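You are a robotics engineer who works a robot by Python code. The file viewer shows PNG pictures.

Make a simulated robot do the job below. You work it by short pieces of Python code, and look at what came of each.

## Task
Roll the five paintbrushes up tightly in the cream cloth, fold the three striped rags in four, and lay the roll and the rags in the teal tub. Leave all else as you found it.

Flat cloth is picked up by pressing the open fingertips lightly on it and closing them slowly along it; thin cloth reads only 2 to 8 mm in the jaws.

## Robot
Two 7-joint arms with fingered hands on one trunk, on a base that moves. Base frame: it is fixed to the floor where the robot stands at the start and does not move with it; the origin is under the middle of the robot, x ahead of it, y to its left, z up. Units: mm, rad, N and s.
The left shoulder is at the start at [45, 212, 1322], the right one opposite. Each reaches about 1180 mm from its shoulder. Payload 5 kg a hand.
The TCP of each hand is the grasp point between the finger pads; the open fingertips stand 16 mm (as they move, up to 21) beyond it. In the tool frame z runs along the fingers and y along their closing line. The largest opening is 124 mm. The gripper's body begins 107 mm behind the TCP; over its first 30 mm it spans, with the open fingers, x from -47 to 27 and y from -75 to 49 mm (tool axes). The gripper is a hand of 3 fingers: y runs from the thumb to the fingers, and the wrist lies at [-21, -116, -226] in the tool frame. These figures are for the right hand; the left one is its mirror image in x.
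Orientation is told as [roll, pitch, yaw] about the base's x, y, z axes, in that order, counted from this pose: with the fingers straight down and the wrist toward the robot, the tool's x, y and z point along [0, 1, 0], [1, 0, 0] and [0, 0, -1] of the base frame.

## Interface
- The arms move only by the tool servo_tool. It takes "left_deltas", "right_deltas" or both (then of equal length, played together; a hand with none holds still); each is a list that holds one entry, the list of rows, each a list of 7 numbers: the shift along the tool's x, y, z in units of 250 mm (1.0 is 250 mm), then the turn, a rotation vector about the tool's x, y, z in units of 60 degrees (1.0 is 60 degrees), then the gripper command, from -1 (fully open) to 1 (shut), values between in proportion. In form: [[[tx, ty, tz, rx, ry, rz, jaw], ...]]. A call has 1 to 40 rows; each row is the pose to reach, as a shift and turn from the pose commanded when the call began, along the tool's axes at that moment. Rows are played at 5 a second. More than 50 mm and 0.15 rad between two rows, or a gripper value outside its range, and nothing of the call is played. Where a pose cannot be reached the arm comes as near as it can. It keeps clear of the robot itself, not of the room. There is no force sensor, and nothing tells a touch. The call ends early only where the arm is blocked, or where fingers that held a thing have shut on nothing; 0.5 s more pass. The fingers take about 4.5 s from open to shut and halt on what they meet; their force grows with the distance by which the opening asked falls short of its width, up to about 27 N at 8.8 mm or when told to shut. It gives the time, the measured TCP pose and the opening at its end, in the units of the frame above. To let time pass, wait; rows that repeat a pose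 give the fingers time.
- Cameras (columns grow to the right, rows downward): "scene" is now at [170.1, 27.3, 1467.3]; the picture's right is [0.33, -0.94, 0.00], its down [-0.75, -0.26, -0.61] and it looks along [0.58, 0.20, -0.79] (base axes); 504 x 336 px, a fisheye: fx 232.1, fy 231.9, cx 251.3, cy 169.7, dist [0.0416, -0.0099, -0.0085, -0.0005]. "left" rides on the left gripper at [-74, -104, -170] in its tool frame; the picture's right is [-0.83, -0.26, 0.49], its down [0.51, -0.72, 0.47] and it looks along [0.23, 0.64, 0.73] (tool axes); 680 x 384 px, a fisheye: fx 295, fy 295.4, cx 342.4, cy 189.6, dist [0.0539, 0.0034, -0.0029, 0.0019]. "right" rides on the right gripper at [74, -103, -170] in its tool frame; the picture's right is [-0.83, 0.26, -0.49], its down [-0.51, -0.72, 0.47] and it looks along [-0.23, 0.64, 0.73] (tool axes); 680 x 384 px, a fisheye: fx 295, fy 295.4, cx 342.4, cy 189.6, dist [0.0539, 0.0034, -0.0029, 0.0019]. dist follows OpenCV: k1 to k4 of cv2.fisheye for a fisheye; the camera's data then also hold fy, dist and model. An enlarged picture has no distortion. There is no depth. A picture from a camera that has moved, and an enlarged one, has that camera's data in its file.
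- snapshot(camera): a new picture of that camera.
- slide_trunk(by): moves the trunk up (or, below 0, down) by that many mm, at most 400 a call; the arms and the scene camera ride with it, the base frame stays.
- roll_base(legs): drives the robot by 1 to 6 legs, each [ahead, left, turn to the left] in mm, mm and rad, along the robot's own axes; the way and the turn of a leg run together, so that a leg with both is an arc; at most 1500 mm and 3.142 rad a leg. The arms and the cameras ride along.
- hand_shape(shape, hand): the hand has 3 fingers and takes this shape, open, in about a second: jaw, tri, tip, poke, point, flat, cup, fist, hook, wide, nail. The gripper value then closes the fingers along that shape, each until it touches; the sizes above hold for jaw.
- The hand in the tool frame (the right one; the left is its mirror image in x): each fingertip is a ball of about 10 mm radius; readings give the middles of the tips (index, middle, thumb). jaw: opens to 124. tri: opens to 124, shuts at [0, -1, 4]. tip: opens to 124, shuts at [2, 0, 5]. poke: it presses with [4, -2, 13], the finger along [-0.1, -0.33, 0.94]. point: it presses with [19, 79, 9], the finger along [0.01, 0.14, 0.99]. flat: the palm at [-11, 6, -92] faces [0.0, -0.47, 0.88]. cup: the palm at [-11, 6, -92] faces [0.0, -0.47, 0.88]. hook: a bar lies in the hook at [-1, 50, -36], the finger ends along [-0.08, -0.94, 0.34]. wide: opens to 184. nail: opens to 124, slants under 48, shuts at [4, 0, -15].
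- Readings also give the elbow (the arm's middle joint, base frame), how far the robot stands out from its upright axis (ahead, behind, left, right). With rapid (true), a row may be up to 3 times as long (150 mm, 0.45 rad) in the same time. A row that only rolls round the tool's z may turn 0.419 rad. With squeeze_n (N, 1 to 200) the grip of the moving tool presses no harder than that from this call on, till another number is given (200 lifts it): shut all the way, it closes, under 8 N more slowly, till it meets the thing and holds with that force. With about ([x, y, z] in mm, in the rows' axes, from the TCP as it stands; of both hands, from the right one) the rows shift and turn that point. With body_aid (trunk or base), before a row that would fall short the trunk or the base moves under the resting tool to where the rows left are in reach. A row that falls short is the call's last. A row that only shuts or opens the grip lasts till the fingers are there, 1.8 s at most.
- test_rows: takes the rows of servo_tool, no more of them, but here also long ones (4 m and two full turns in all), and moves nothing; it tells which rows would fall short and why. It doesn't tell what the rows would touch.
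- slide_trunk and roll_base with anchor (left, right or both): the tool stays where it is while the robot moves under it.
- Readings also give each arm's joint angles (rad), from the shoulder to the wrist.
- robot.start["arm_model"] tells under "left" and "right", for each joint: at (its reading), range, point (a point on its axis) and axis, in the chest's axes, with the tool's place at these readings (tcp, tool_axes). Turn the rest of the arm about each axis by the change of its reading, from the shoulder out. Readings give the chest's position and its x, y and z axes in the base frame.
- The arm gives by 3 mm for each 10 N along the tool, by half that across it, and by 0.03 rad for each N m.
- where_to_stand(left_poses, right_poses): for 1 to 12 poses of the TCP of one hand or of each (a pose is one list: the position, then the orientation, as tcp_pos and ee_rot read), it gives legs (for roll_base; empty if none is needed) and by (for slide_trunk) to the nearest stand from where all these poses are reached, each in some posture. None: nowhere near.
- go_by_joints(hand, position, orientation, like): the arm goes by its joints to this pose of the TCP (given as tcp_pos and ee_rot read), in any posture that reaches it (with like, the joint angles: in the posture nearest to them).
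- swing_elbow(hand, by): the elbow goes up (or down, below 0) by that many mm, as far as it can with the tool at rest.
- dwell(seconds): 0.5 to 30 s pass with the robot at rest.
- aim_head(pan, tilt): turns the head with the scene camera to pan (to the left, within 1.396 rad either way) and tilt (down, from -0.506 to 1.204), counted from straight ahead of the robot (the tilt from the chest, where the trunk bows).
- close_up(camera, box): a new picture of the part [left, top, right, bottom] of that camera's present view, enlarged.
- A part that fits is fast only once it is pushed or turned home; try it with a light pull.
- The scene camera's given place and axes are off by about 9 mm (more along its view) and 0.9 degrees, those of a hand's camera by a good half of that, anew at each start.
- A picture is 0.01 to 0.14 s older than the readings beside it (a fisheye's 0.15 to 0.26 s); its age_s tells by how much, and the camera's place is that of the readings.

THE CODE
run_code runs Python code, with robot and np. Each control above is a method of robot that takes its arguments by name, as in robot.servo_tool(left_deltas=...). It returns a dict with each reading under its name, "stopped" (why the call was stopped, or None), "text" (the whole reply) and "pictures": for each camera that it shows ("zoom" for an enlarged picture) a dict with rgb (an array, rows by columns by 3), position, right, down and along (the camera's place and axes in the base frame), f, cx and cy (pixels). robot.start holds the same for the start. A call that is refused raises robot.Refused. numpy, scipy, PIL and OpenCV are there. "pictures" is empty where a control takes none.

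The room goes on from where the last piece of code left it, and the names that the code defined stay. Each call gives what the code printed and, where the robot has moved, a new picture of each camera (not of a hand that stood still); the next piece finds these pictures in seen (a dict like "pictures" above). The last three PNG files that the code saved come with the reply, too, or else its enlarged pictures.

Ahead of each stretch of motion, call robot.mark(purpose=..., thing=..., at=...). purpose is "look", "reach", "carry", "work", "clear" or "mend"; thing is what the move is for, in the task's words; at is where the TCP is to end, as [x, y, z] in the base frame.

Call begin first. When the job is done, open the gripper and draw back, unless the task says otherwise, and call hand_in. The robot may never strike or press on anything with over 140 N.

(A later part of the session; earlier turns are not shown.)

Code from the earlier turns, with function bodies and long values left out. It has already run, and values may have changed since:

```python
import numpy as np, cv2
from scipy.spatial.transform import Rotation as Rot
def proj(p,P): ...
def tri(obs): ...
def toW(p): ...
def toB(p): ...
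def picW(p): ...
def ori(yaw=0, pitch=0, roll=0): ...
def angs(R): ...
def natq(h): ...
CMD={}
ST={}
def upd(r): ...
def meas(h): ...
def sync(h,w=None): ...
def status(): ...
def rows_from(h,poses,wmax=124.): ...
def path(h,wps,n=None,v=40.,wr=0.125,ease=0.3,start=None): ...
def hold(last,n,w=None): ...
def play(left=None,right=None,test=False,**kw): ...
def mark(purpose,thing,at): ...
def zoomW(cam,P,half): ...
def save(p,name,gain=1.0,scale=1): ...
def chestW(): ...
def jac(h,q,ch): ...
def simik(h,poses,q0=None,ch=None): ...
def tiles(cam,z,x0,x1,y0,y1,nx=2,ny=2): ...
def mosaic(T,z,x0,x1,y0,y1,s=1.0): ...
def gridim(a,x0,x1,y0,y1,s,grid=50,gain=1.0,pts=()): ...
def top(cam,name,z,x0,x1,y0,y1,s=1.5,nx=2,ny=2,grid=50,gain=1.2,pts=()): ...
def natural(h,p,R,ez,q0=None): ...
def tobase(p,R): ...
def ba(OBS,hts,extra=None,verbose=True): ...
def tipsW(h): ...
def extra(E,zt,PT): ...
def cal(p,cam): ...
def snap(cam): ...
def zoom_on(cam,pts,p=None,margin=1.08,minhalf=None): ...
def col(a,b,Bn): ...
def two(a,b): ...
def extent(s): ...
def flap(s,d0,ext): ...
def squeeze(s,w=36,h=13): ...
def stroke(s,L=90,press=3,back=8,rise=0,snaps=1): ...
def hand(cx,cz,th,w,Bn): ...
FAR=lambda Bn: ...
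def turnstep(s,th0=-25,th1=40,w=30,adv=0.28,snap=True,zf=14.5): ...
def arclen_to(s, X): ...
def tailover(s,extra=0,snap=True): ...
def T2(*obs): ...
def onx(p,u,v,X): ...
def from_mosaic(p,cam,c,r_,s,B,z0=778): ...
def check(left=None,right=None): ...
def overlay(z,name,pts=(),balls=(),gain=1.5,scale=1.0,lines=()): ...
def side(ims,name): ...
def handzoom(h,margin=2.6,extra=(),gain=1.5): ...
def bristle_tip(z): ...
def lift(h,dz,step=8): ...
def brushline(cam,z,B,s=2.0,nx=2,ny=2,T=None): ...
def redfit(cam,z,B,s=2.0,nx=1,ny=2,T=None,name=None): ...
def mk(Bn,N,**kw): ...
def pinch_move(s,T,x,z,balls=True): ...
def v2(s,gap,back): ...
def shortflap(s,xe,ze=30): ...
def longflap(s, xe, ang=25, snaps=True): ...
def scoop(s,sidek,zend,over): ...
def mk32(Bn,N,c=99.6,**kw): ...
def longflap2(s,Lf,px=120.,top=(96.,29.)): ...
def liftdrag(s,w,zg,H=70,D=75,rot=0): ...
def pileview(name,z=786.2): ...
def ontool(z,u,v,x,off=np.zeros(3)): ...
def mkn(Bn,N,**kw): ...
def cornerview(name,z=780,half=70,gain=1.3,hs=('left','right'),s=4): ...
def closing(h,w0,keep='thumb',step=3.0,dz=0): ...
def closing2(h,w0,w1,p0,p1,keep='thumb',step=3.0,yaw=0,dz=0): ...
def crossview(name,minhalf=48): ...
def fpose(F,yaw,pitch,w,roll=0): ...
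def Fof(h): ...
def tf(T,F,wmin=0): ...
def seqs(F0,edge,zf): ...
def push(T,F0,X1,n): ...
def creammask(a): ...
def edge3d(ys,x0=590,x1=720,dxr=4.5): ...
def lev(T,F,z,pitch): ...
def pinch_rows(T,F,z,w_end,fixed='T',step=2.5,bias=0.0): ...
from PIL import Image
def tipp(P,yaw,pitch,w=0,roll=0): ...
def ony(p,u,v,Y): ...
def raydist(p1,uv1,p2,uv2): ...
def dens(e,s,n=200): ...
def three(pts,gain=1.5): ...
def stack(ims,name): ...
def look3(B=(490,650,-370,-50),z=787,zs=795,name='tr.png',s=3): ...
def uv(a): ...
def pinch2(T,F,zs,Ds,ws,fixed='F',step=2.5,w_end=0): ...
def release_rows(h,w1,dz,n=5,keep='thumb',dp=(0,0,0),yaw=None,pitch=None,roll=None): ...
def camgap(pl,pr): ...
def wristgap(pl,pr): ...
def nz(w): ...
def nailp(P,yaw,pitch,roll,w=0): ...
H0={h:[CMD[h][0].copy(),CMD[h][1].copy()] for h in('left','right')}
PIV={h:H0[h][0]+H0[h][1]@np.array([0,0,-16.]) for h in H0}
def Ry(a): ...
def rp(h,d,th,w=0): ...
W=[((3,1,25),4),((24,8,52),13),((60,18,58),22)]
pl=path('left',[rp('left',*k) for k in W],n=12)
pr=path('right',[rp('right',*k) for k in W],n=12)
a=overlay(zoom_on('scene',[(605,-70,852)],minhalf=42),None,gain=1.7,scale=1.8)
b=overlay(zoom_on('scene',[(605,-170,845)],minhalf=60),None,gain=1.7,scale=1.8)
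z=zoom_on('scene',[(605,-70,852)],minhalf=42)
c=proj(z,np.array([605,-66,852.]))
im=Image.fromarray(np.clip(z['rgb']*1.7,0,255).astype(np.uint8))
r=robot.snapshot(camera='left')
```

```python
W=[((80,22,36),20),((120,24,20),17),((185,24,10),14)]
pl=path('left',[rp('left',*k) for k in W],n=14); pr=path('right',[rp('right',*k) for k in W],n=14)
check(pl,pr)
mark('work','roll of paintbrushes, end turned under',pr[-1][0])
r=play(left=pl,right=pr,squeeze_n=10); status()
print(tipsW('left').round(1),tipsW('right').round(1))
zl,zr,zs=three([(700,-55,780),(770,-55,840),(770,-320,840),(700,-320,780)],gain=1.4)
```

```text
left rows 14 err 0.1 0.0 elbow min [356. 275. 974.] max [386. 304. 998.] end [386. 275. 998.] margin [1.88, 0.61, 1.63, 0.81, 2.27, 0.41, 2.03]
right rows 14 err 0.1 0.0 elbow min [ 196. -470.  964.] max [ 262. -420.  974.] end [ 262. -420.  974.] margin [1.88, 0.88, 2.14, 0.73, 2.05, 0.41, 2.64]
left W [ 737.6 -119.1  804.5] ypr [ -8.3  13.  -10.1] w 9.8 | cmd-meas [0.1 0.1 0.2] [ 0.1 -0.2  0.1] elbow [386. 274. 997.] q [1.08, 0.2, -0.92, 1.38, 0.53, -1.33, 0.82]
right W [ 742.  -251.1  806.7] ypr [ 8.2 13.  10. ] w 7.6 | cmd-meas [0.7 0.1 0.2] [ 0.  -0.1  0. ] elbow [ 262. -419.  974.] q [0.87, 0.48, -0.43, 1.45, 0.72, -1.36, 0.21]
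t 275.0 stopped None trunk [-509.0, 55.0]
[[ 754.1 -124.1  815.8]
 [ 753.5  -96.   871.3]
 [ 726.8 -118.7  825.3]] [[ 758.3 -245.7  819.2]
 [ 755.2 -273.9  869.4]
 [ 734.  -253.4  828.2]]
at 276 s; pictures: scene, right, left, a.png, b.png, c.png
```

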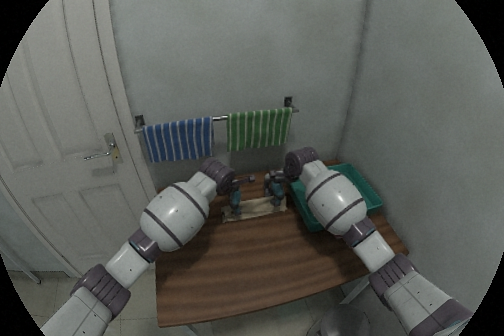

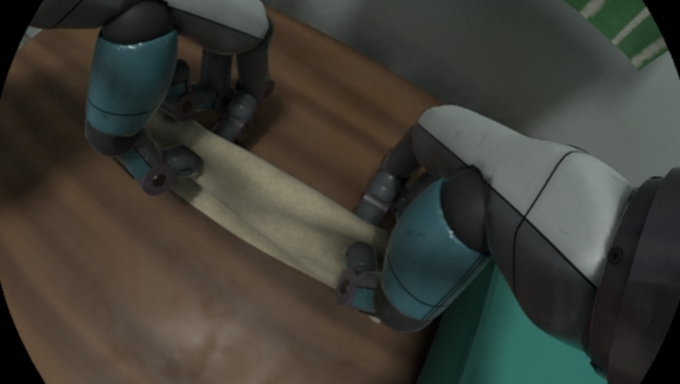

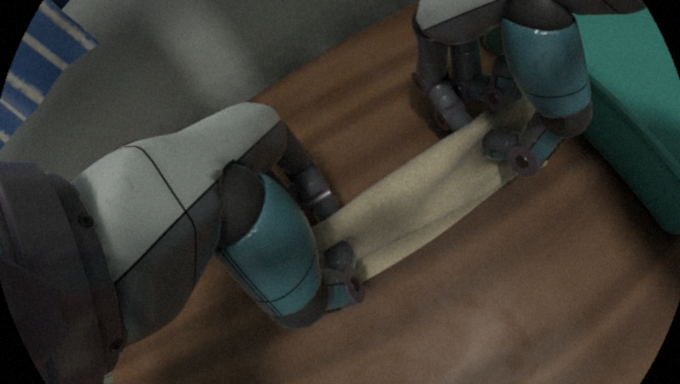

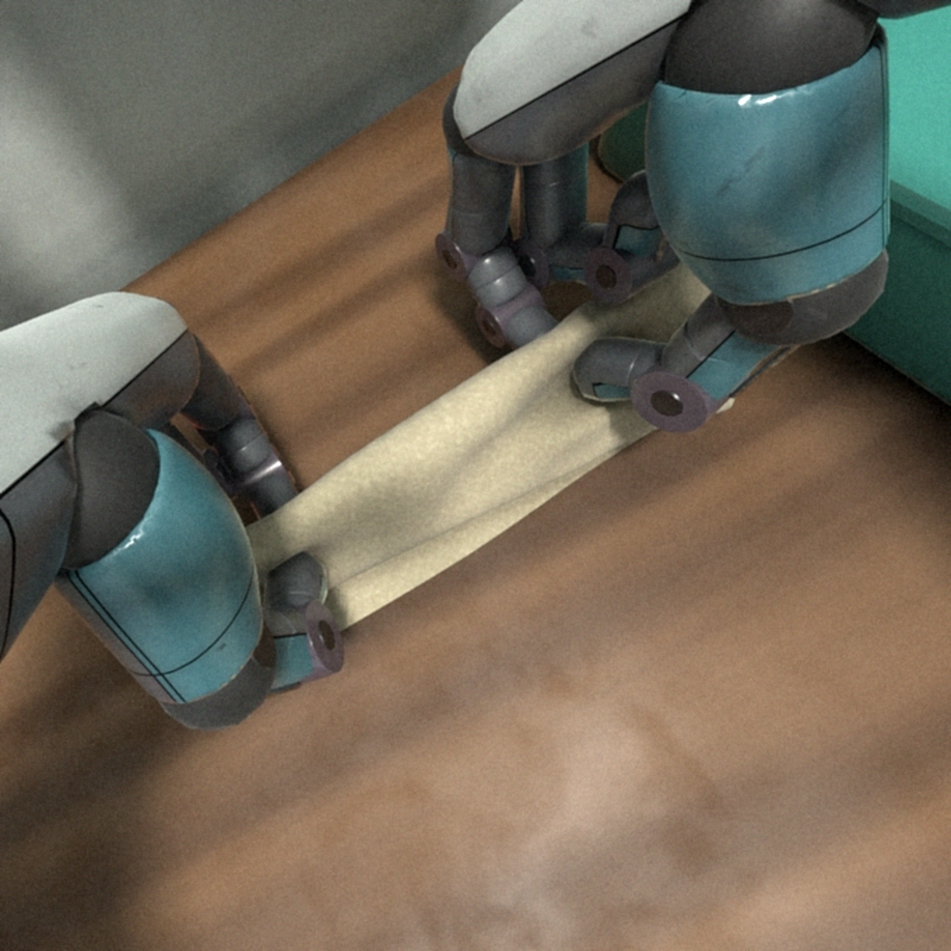

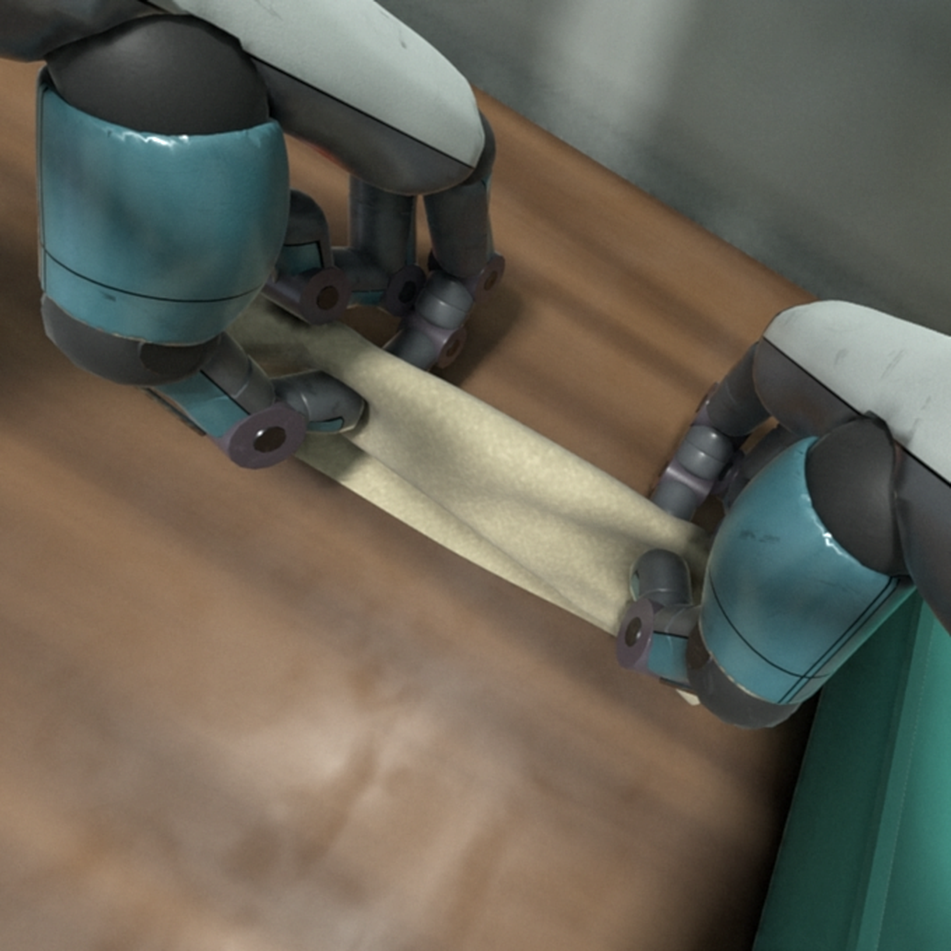

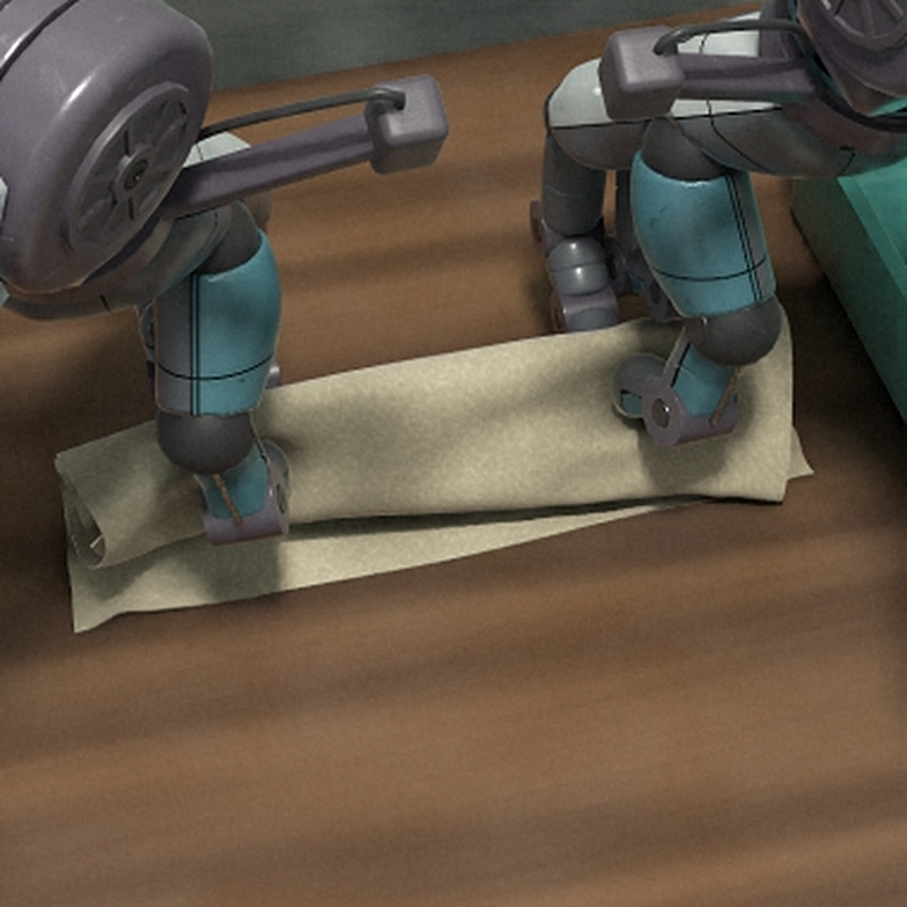

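```python
pl=path('left',[rp('left',(200,24,2),9),rp('left',(208,24,-5),4)],n=6); pr=path('right',[rp('right',(200,24,5),9),rp('right',(208,24,-1),4)],n=6)
for w in (14,19,24,29,34,39,44,49,54,58):
    pl.append(rp('left',(208,24,-5+max(0,w-48)*0.9),4,w)); pr.append(rp('right',(208,24,-1+max(0,w-48)*0.9),4,w))
pl+=path('left',[rp('left',(205,26,30),2,64),rp('left',(185,40,75),-2,64)],n=7,start=pl[-1])
pr+=path('right',[rp('right',(205,22,34),2,64),rp('right',(185,10,79),-2,64)],n=7,start=pr[-1])
check(pl,pr)
mark('work','roll of paintbrushes, end turned under',pr[5][0])
r=play(left=pl[:6],right=pr[:6],squeeze_n=10)
mark('clear','roll of paintbrushes',pr[-1][0])
r=play(left=pl[6:],right=pr[6:],squeeze_n=200); status()
look3(B=(690,830,-350,-30),z=790,zs=790,s=3)
z=zoom_on('scene',[(760,-50,780),(760,-320,800)],margin=1.2); overlay(z,'c.png',gain=1.4,scale=2);
```

```text
left rows 23 err 0.2 0.001 elbow min [371. 275. 987.] max [385. 319. 996.] end [371. 319. 992.] margin [1.88, 0.61, 1.61, 0.88, 2.35, 0.7, 2.09]
right rows 23 err 0.2 0.0 elbow min [ 219. -450.  961.] max [ 261. -417.  973.] end [ 219. -450.  967.] margin [1.93, 0.88, 2.14, 0.83, 2.15, 0.67, 2.77]
left W [ 742.  -102.7  868.5] ypr [-7.8 -2.9 -7.8] w 63.4 | cmd-meas [ 0.  -0.3  0.7] [ 0.1 -0.1 -0.2] elbow [372. 319. 993.] q [1.06, 0.3, -0.95, 1.63, 0.32, -1.29, 0.92]
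right W [ 747.1 -264.4  875.8] ypr [ 7.8 -3.   7.7] w 63.6 | cmd-meas [-0.1 -0.6 -0.4] [0.  0.  0.2] elbow [ 219. -450.  966.] q [0.78, 0.55, -0.35, 1.68, 0.66, -1.21, 0.24]
t 283.3 stopped None trunk [-509.0, 55.0]
at 283 s; pictures: scene, right, left, tr.png, c.png
```

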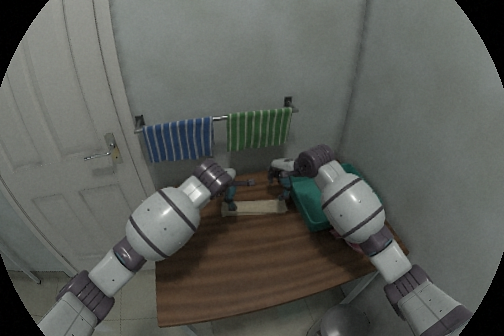

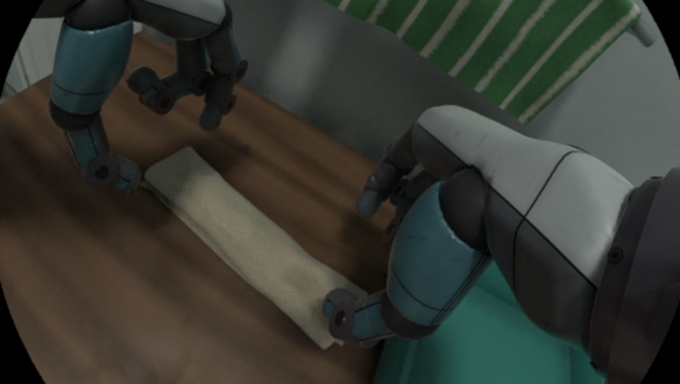

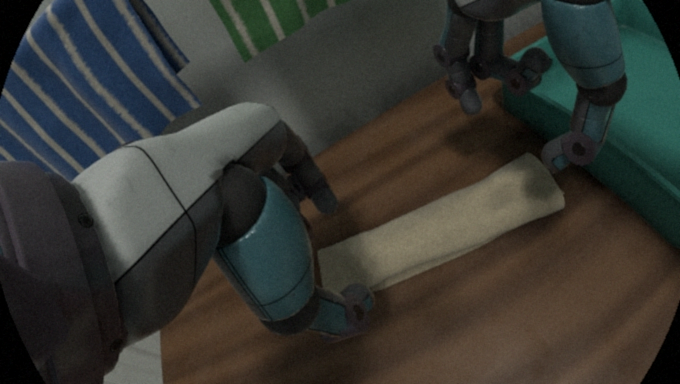

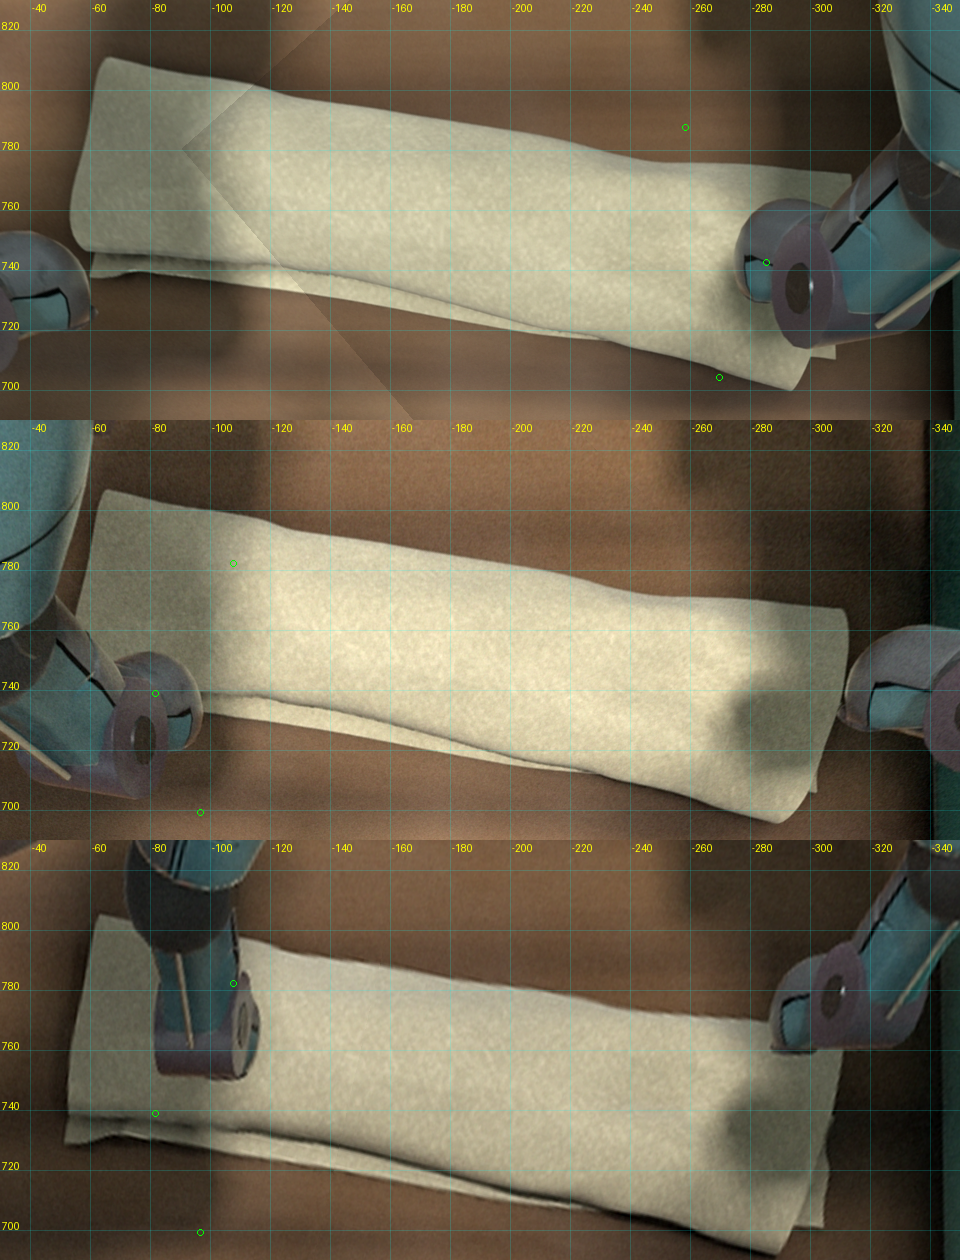

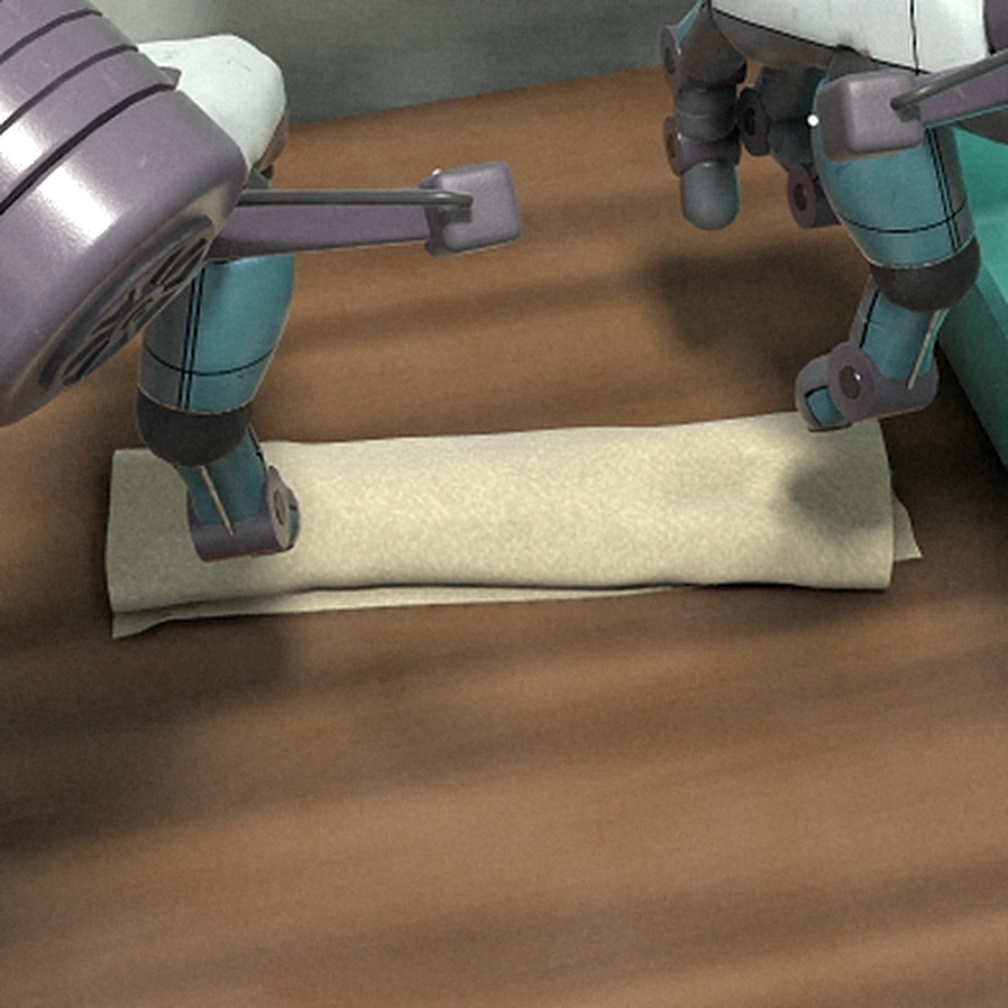

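```python
zb=zoom_on('left',[(905,180,1120),(905,-120,1120),(905,180,950),(905,-120,950)],margin=1.05)
zs=zoom_on('scene',[(905,220,1130),(905,-110,1130),(905,220,950),(905,-110,950)],margin=1.05)
zg=zoom_on('scene',[(905,-70,1130),(905,-400,1130),(905,-70,950),(905,-400,950)],margin=1.05)
overlay(zb,'a.png',gain=1.5,scale=1.4); overlay(zs,'b.png',gain=1.4,scale=2); overlay(zg,'c.png',gain=1.4,scale=2);
print(zb['position'])
```

```text
[ 622.1 -133.8 1043.8]
at 283 s; pictures: a.png, b.png, c.png
```

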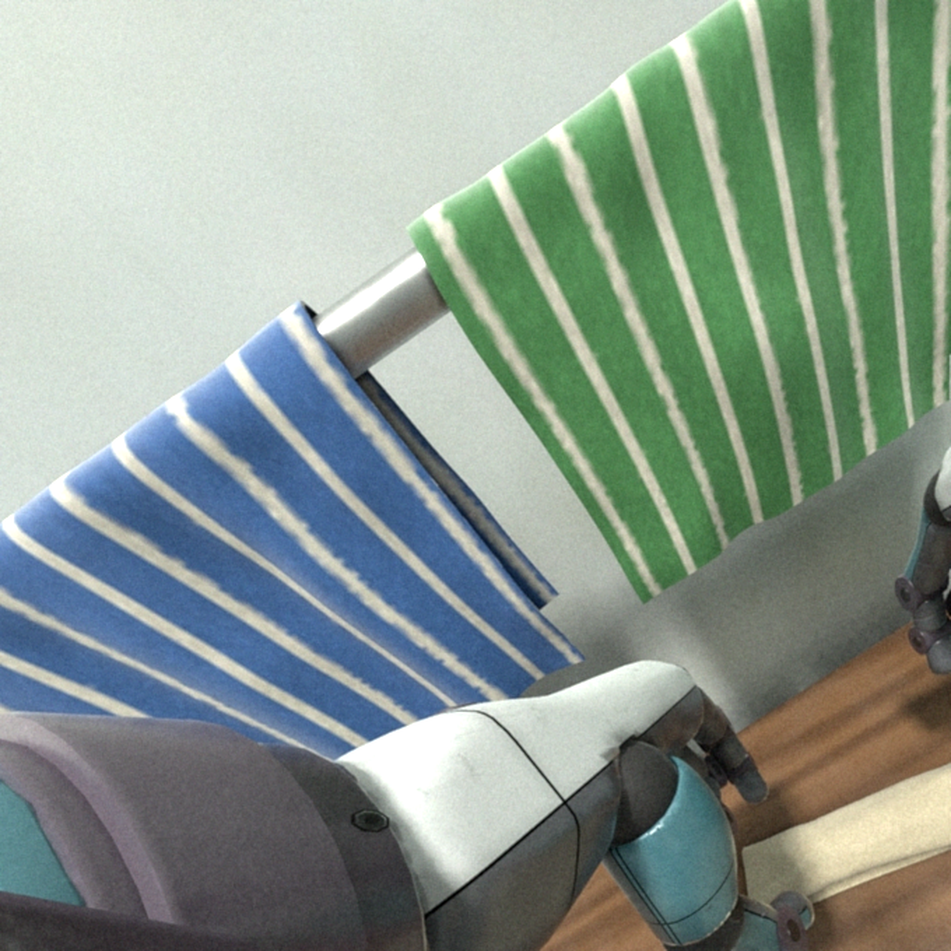

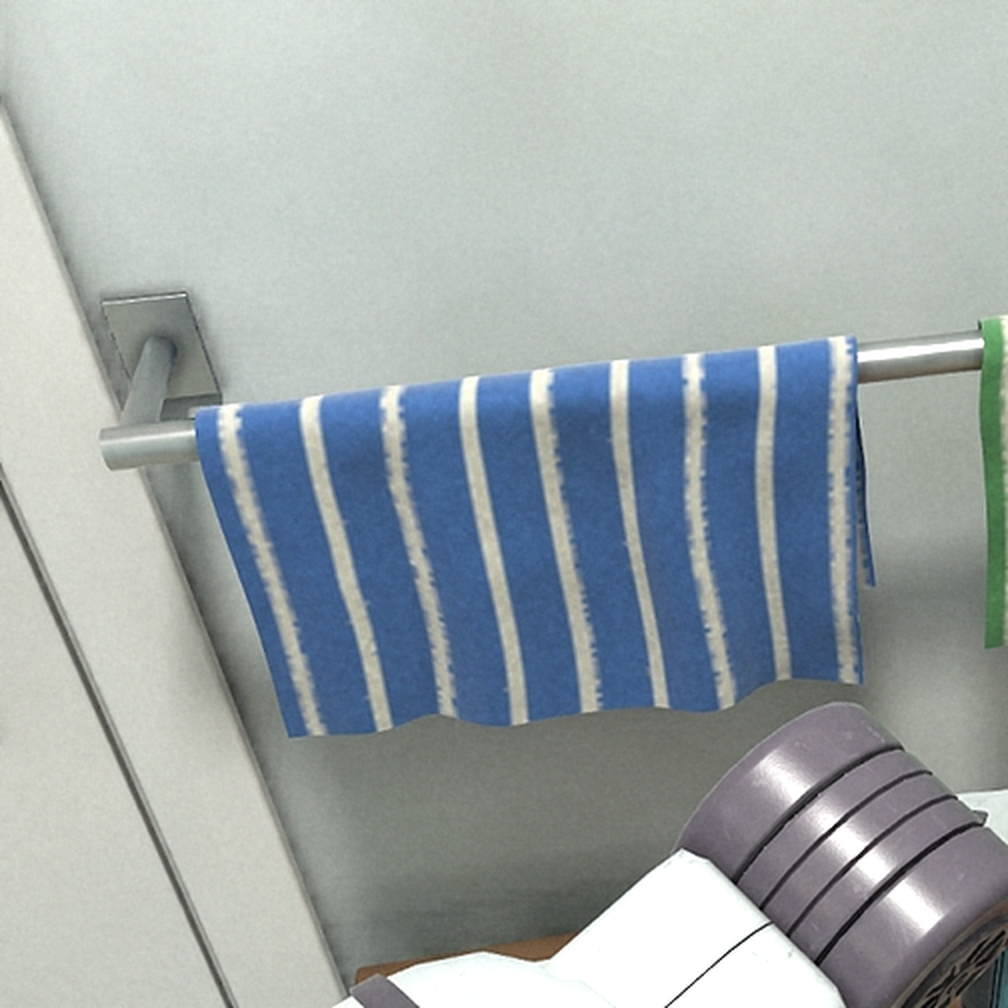

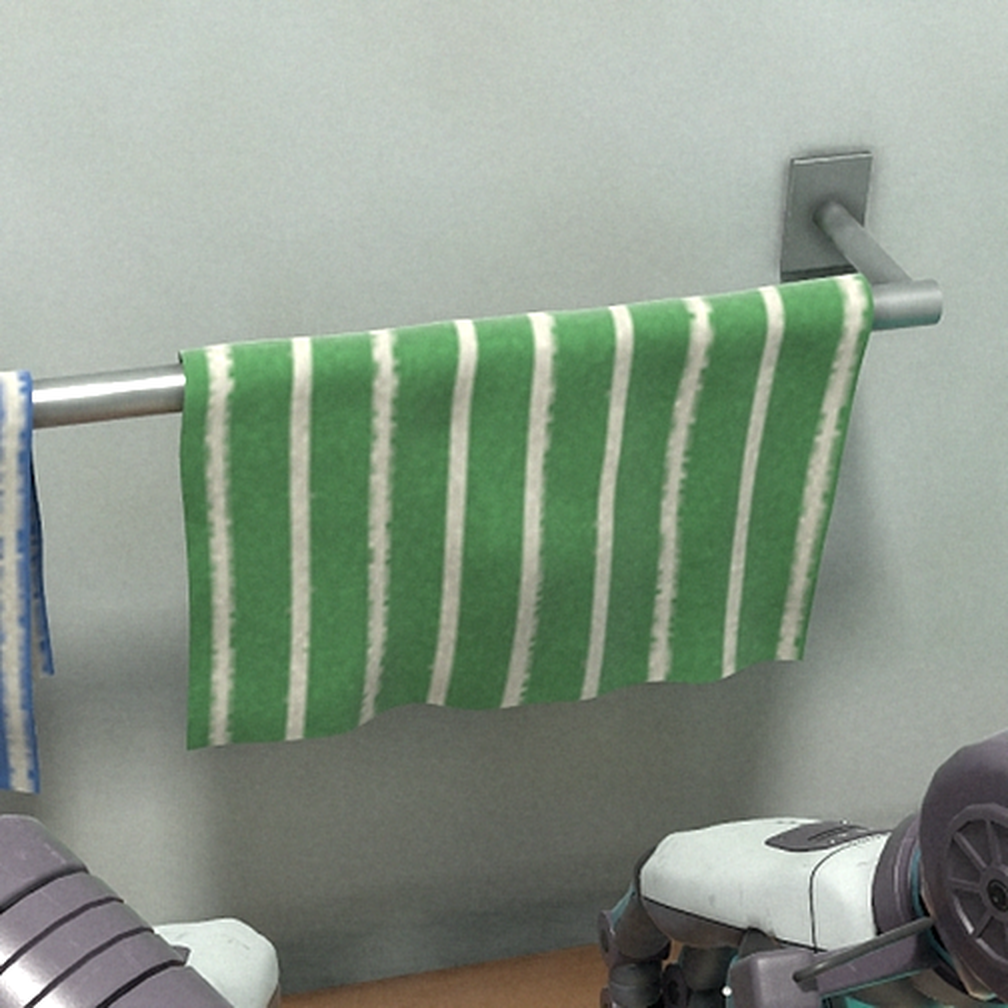

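```python
def T2(a,b): return tri([(a[0],a[1]/a[3]-.5,a[2]/a[3]-.5),(b[0],b[1]/b[3]-.5,b[2]/b[3]-.5)])
for nm,a,b in [('blue front',(zb,584,660,1.4),(zs,862,684,2)),('blue back',(zb,558,594,1.4),(zs,875,586,2)),('blue top',(zb,302,302,1.4),(zs,855,336,2)),('green front',(zb,645,603,1.4),(zg,188,750,2)),('green top',(zb,408,229,1.4),(zg,180,353,2)),('rail',(zb,385,312,1.4),(zs,920,354,2))]:
    print(nm,T2(a,b))
for nm,zz,u,v in [('bl top left',zs,196,425),('bl bottom left',zs,289,737),('gr top right',zg,870,295),('gr bottom right',zg,803,660),('rail left',zs,103,450),('rail right',zg,942,299)]:
    print(nm,onx(zz,u/2,v/2,897).round())
zr=zoom_on('right',[(905,-100,1120),(905,-380,1120),(905,-100,950),(905,-380,950)],margin=1.05); overlay(zr,'a.png',gain=1.5,scale=1.4); print(zr['position'])
```

```text
blue front (array([893.5, -53.5, 958.4]), array([1., 1.]))
blue back (array([915.6, -65.5, 994.1]), array([1., 1.]))
blue top (array([ 904.4,  -68.5, 1119.6]), array([0.8, 0.8]))
green front (array([ 895.3, -110.6,  966.7]), array([1.5, 1.5]))
green top (array([ 905.9, -118.9, 1119.5]), array([1.1, 1.1]))
rail (array([ 904.9,  -92.8, 1108.3]), array([0., 0.]))
bl top left [ 897.  179. 1114.]
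bl bottom left [897. 186. 967.]
gr top right [ 897. -360. 1118.]
gr bottom right [ 897. -352.  967.]
rail left [ 897.  213. 1108.]
rail right [ 897. -388. 1114.]
[ 629.6 -226.9 1047.9]
at 283 s; pictures: a.png
```

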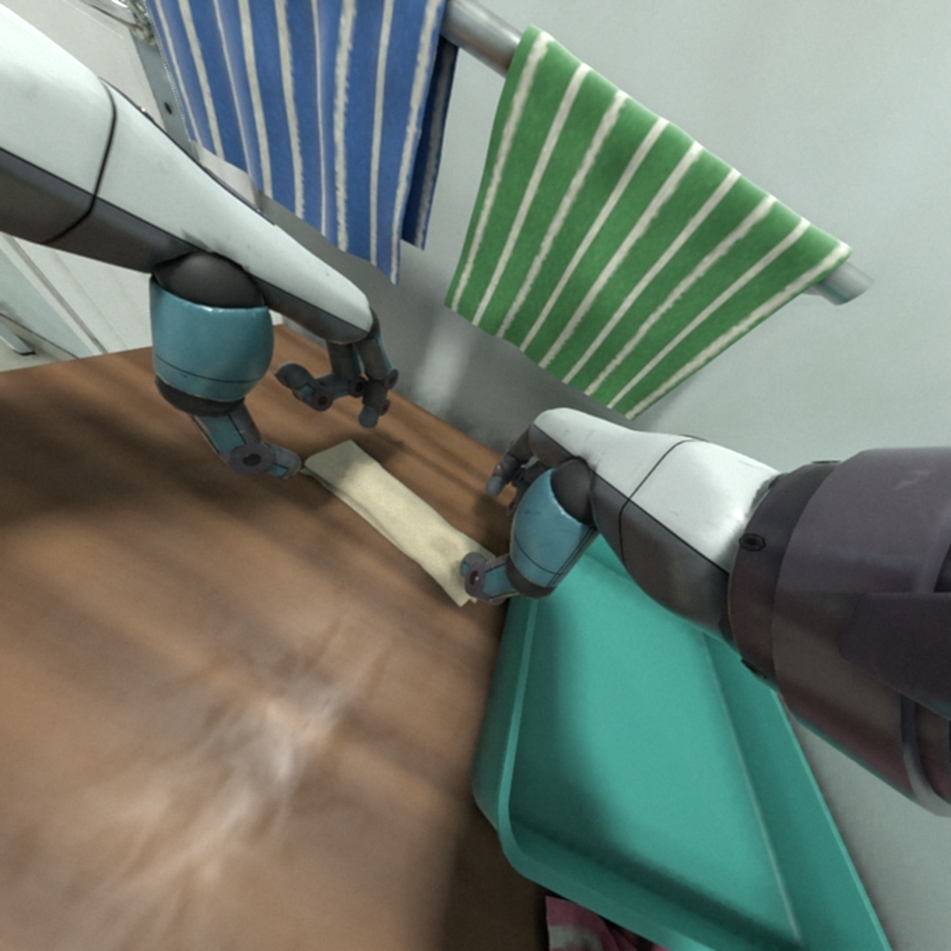

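```python
mark('reach','blue striped rag',(845,55,1140))
r=robot.hand_shape(shape='jaw',hand='left'); upd(r); sync('left',124)
r=robot.hand_shape(shape='jaw',hand='right'); upd(r); sync('right',124)
def railp(C,yaw,pitch,d,w,roll=0):
    R=ori(yaw,pitch,roll); return [np.asarray(C,float)-R@np.array([0,0,4+d]),R,w]
CLr=np.array([905,158,1108.3]); CRr=np.array([909.5,-48,1110.8])
pl=path('left',[[np.array([745,-20,980.]),ori(-4,-25,-4),90],[np.array([780,110,1110.]),ori(0,-52),62],railp(CLr,0,-62,55,50)],v=34)
pr=path('right',[[np.array([750,-215,985.]),ori(4,-25,4),90],[np.array([785,-95,1112.]),ori(0,-52),62],railp(CRr,0,-62,55,50)],n=len(pl))
check(pl,pr); print(camgap(pl,pr),wristgap(pl,pr))
print(max((a[0]+a[1]@np.array([0,a[2]/2+28,5]))[0] for a in pr if a[0][2]<1125))
```

```text
left rows 17 err 0.2 0.001 elbow min [301. 325. 994.] max [ 371.  499. 1034.] end [ 307.  495. 1034.] margin [1.91, 0.71, 1.62, 0.43, 2.29, 0.71, 1.68]
right rows 17 err 0.1 0.0 elbow min [ 193. -450.  899.] max [ 259. -222.  965.] end [ 259. -222.  910.] margin [1.84, 0.45, 2.16, 0.46, 2.22, 0.81, 2.37]
55.961776354168336 245.4957986570136
835.4366564236523
at 285 s; pictures: scene, right, left
```

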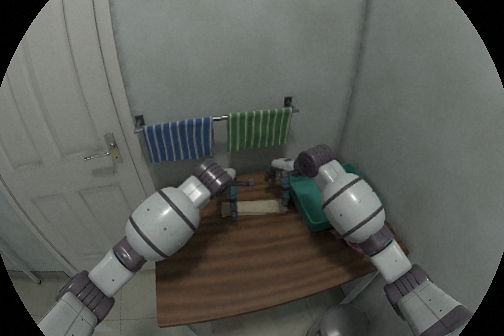

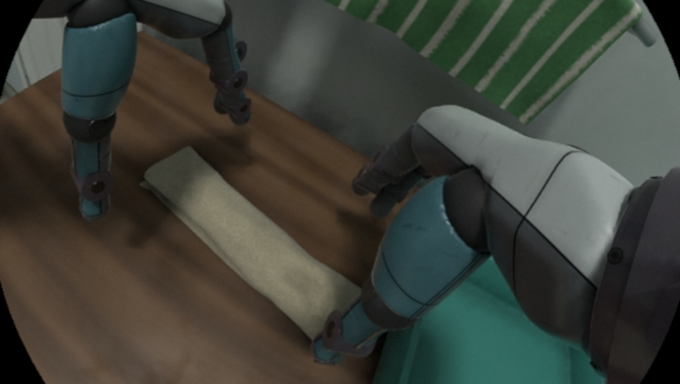

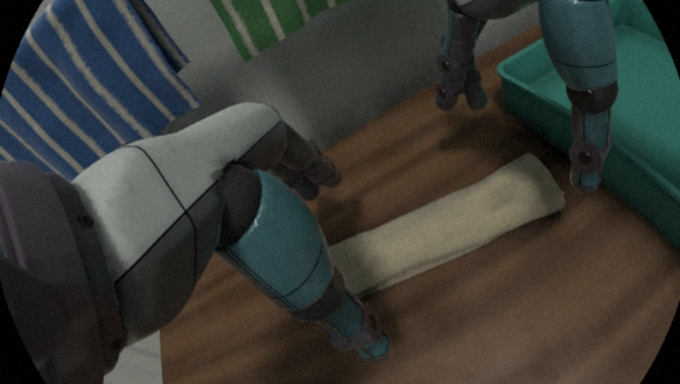

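```python
r=play(left=pl,right=pr); status()
zl=zoom_on('left',[(905,215,1108),(905,100,1108),(905,160,1060)],margin=1.2); zr=zoom_on('right',[(905,-10,1108),(905,-125,1108),(905,-60,1060)],margin=1.2)
zlr=zoom_on('left',[(905,-10,1108),(905,-125,1108),(905,-60,1040)],margin=1.2); zrl=zoom_on('right',[(905,215,1108),(905,100,1108),(905,160,1040)],margin=1.2)
ax=lambda dx,dz:[((905+dx,220,1108.3+dz),(905+dx,100,1108.3+dz)),((905+dx,0,1108.3+dz),(905+dx,-130,1108.3+dz))]
def L_(dx,dz): return [(np.array(a),np.array(b)) for a,b in ax(dx,dz)]
side([overlay(zl,None,lines=L_(0,0),gain=1.3),overlay(zlr,None,lines=L_(0,0),gain=1.3)],'a.png')
side([overlay(zrl,None,lines=L_(4.5,2.5),gain=1.3),overlay(zr,None,lines=L_(4.5,2.5),gain=1.3)],'b.png')
print(zl['position'],zr['position'])
```

```text
left W [ 852.5  157.3 1137.4] ypr [ -0.3 -62.1   0.2] w 50.5 | cmd-meas [ 0.4  0.7 -1.4] [-0.1  0.1  0.1] elbow [ 305.  493. 1032.] q [0.97, 0.68, -0.76, 1.91, -0.57, -0.87, 1.32]
right W [ 857.3  -48.  1137.7] ypr [  0.2 -62.1  -0.2] w 48.9 | cmd-meas [0.1 0.  0.8] [ 0.1  0.1 -0. ] elbow [ 285. -300.  938.] q [0.87, 0.22, -0.57, 1.8, -0.62, -0.73, 0.92]
t 291.1 stopped None trunk [-509.0, 55.0]
[ 649.7   86.1 1124.4] [ 659.2   28.7 1126.7]
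at 291 s; pictures: scene, right, left, a.png, b.png
```

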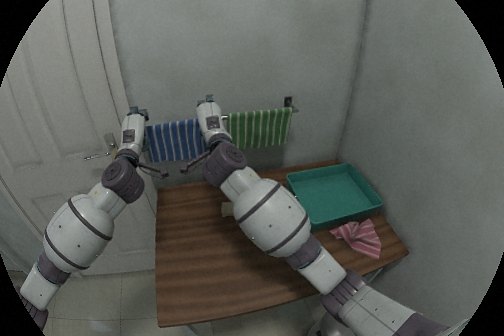

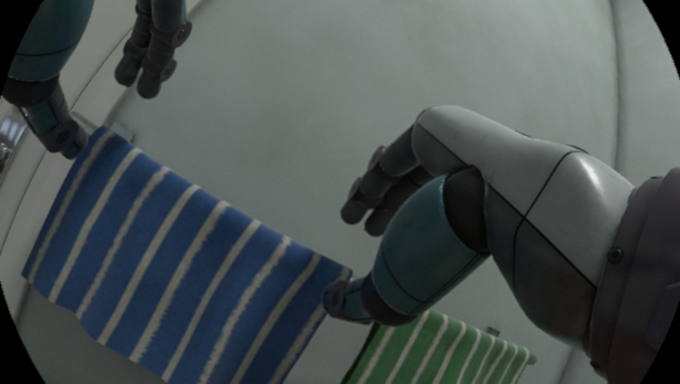

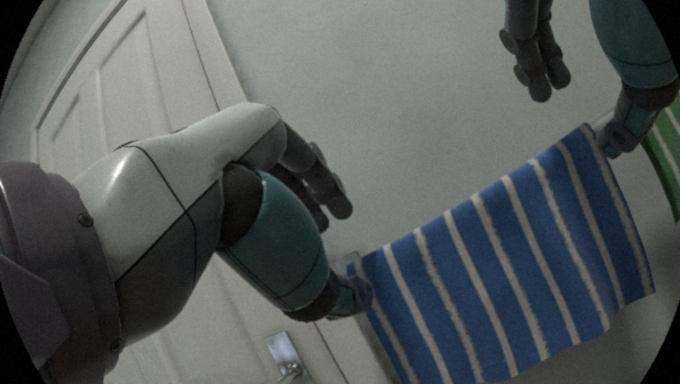

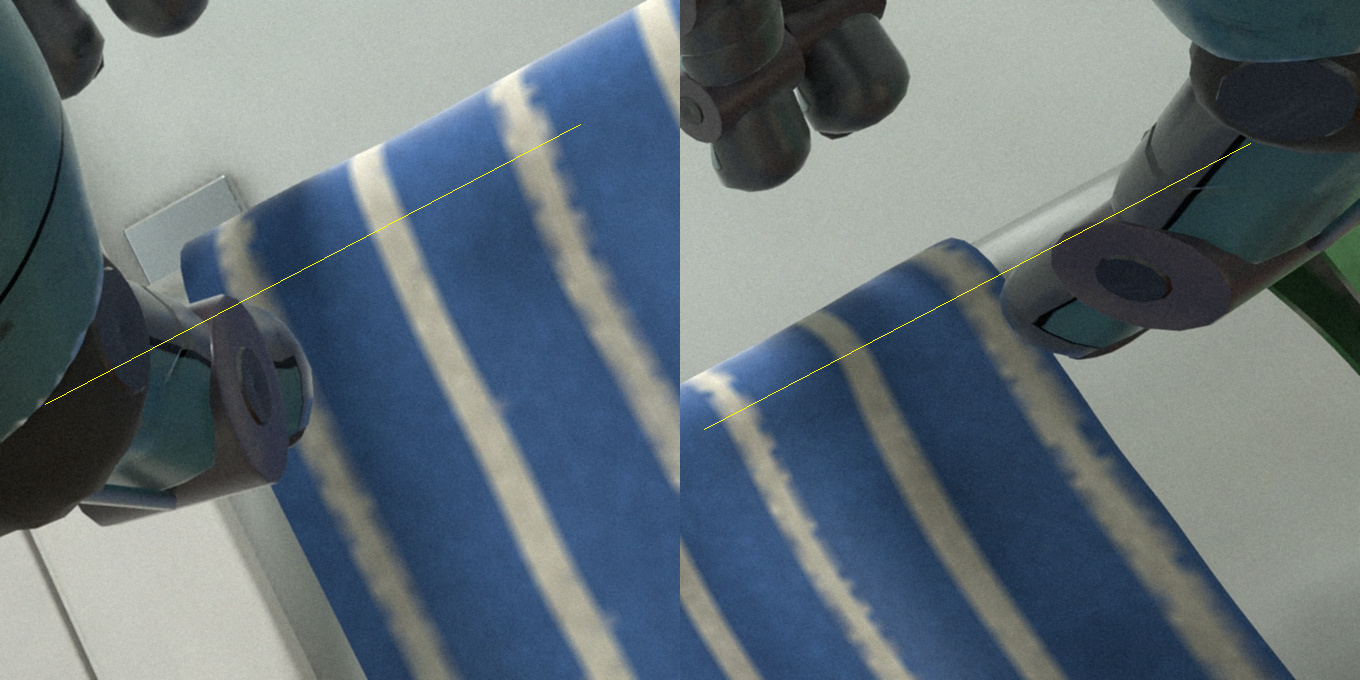

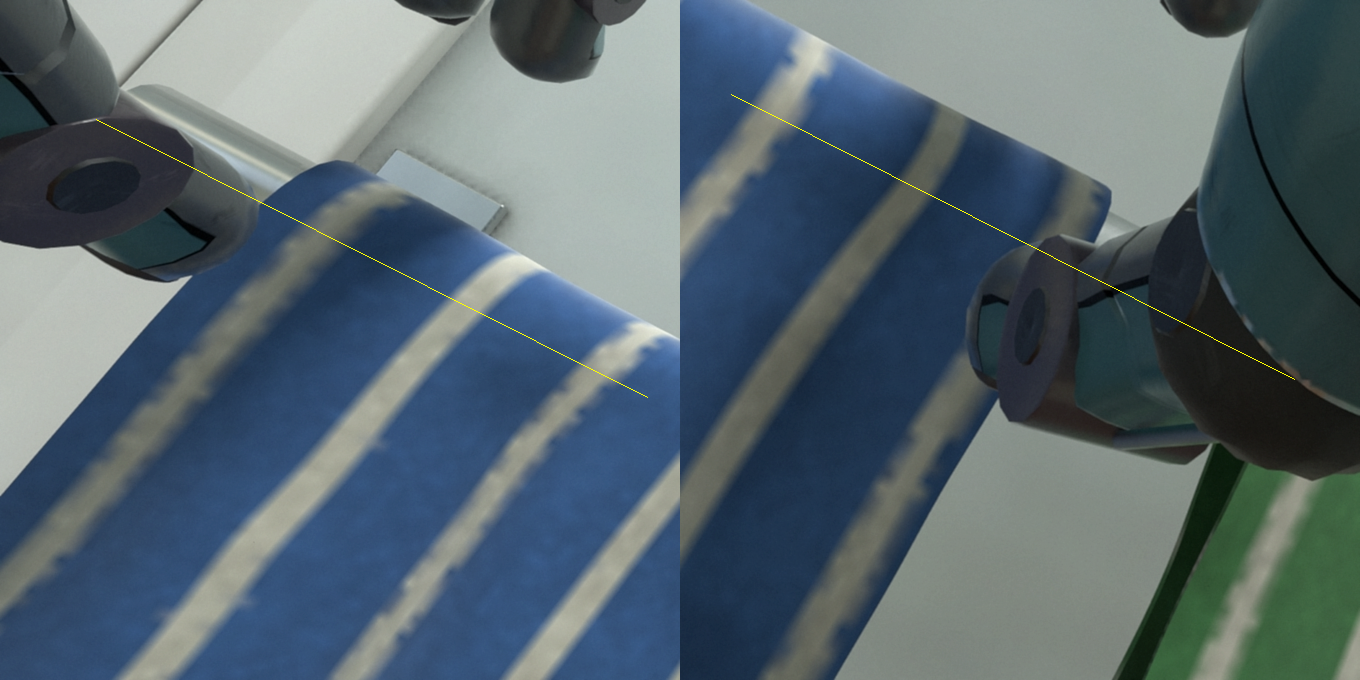

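```python
def shift(z,d): 
    q=dict(z); q['position']=z['position']+np.asarray(d,float); return q
# check hand-to-hand offset with the tips
zA=zoom_on('right',list(tipsW('left')),margin=1.6); zB=zoom_on('left',list(tipsW('right')),margin=1.6)
side([overlay(zA,None,balls=tipsW('left')+[4.5,0,2.5],gain=1.6),overlay(zB,None,balls=tipsW('right')-[4.5,0,2.5],gain=1.6)],'a.png')
d=np.array([-4.5,0,-2.5])
print(tri([(zl,366,153),(shift(zrl,d),528,257)]))
print(tri([(zlr,123,318),(shift(zr,d),272,108)]))
print(tri([(zl,507,82),(shift(zrl,d),655,327)]))
print(tri([(zlr,22,375),(shift(zr,d),135,38)]))
for nm,zz,u,v,X in [('left cam rail top',zlr,370,200,905),('right cam rail top',zrl,240,130,909.5),('right cam rail top r',zr,440,218,909.5),('L cloth top',zl,366,151,905),('R cloth top',zr,272,106,909.5)]: print(nm,onx(zz,u,v,X).round(1))
print(onx(zl,183,245,903).round(1),onx(zr,430,190,908).round(1))
```

```text
(array([ 896. ,  135.2, 1123.3]), array([1.5, 1.5]))
(array([ 920. ,  -42.4, 1123. ]), array([1.5, 1.5]))
(array([ 902.8,  107.2, 1122.5]), array([1.6, 1.6]))
(array([ 908.7,   -9.1, 1122.7]), array([1.5, 1.5]))
left cam rail top [ 905.   -93.5 1118.4]
right cam rail top [ 909.5  199.3 1122.7]
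right cam rail top r [ 909.5  -79.8 1123.2]
L cloth top [ 905.   136.9 1122. ]
R cloth top [ 909.5  -38.3 1127.3]
[ 903.   177.5 1122.9] [ 908.   -74.6 1127.2]
at 291 s; pictures: a.png
```

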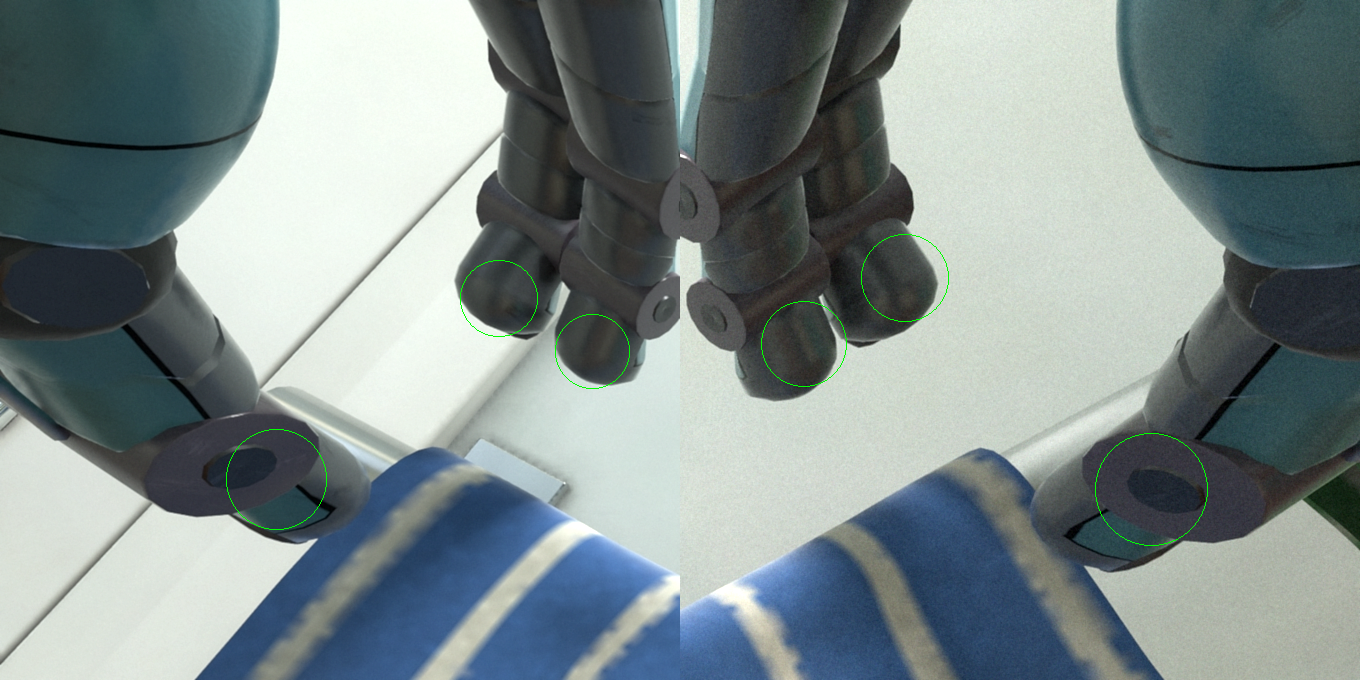

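```python
CLr=np.array([905,158,1109.]); CRr=np.array([909.5,-52,1113.5])
pl=path('left',[railp(CLr,0,-62,28,48),railp(CLr,0,-62,1,44)],n=7); pr=path('right',[railp(CRr,0,-62,28,48),railp(CRr,0,-62,1,44)],n=7)
for w in (36,28,20,12,0,0):
    pl.append(railp(CLr,0,-62,1,w)); pr.append(railp(CRr,0,-62,1,w))
mark('reach','blue striped rag',pl[-1][0])
r=play(left=pl,right=pr,squeeze_n=8); status()
print(ST['left_fingertips'],ST['right_fingertips'])
crossview('cv.png',minhalf=55)
```

```text
left W [ 900.8  157.3 1111.3] ypr [ -0.1 -62.    0.1] w 15.3 | cmd-meas [-0.2  0.7  0. ] [-0.1 -0.   0. ] elbow [ 323.  468. 1026.] q [1.0, 0.62, -0.76, 1.75, -0.63, -0.78, 1.37]
right W [ 904.9  -52.  1114.4] ypr [  0.1 -62.1  -0.1] w 16.9 | cmd-meas [ 0.2 -0.   1.4] [ 0.1  0.1 -0. ] elbow [ 304. -291.  949.] q [0.92, 0.2, -0.57, 1.65, -0.68, -0.65, 1.0]
t 297.6 stopped None trunk [-509.0, 55.0]
[[-8.9, 13.7, 4.1], [15.4, 15.9, 4.3], [0.1, -19.5, 4.3]] [[7.3, 15.7, 4.0], [-16.3, 15.1, 4.5], [-0.6, -20.4, 4.0]]
at 298 s; pictures: scene, right, left, cv.png
```

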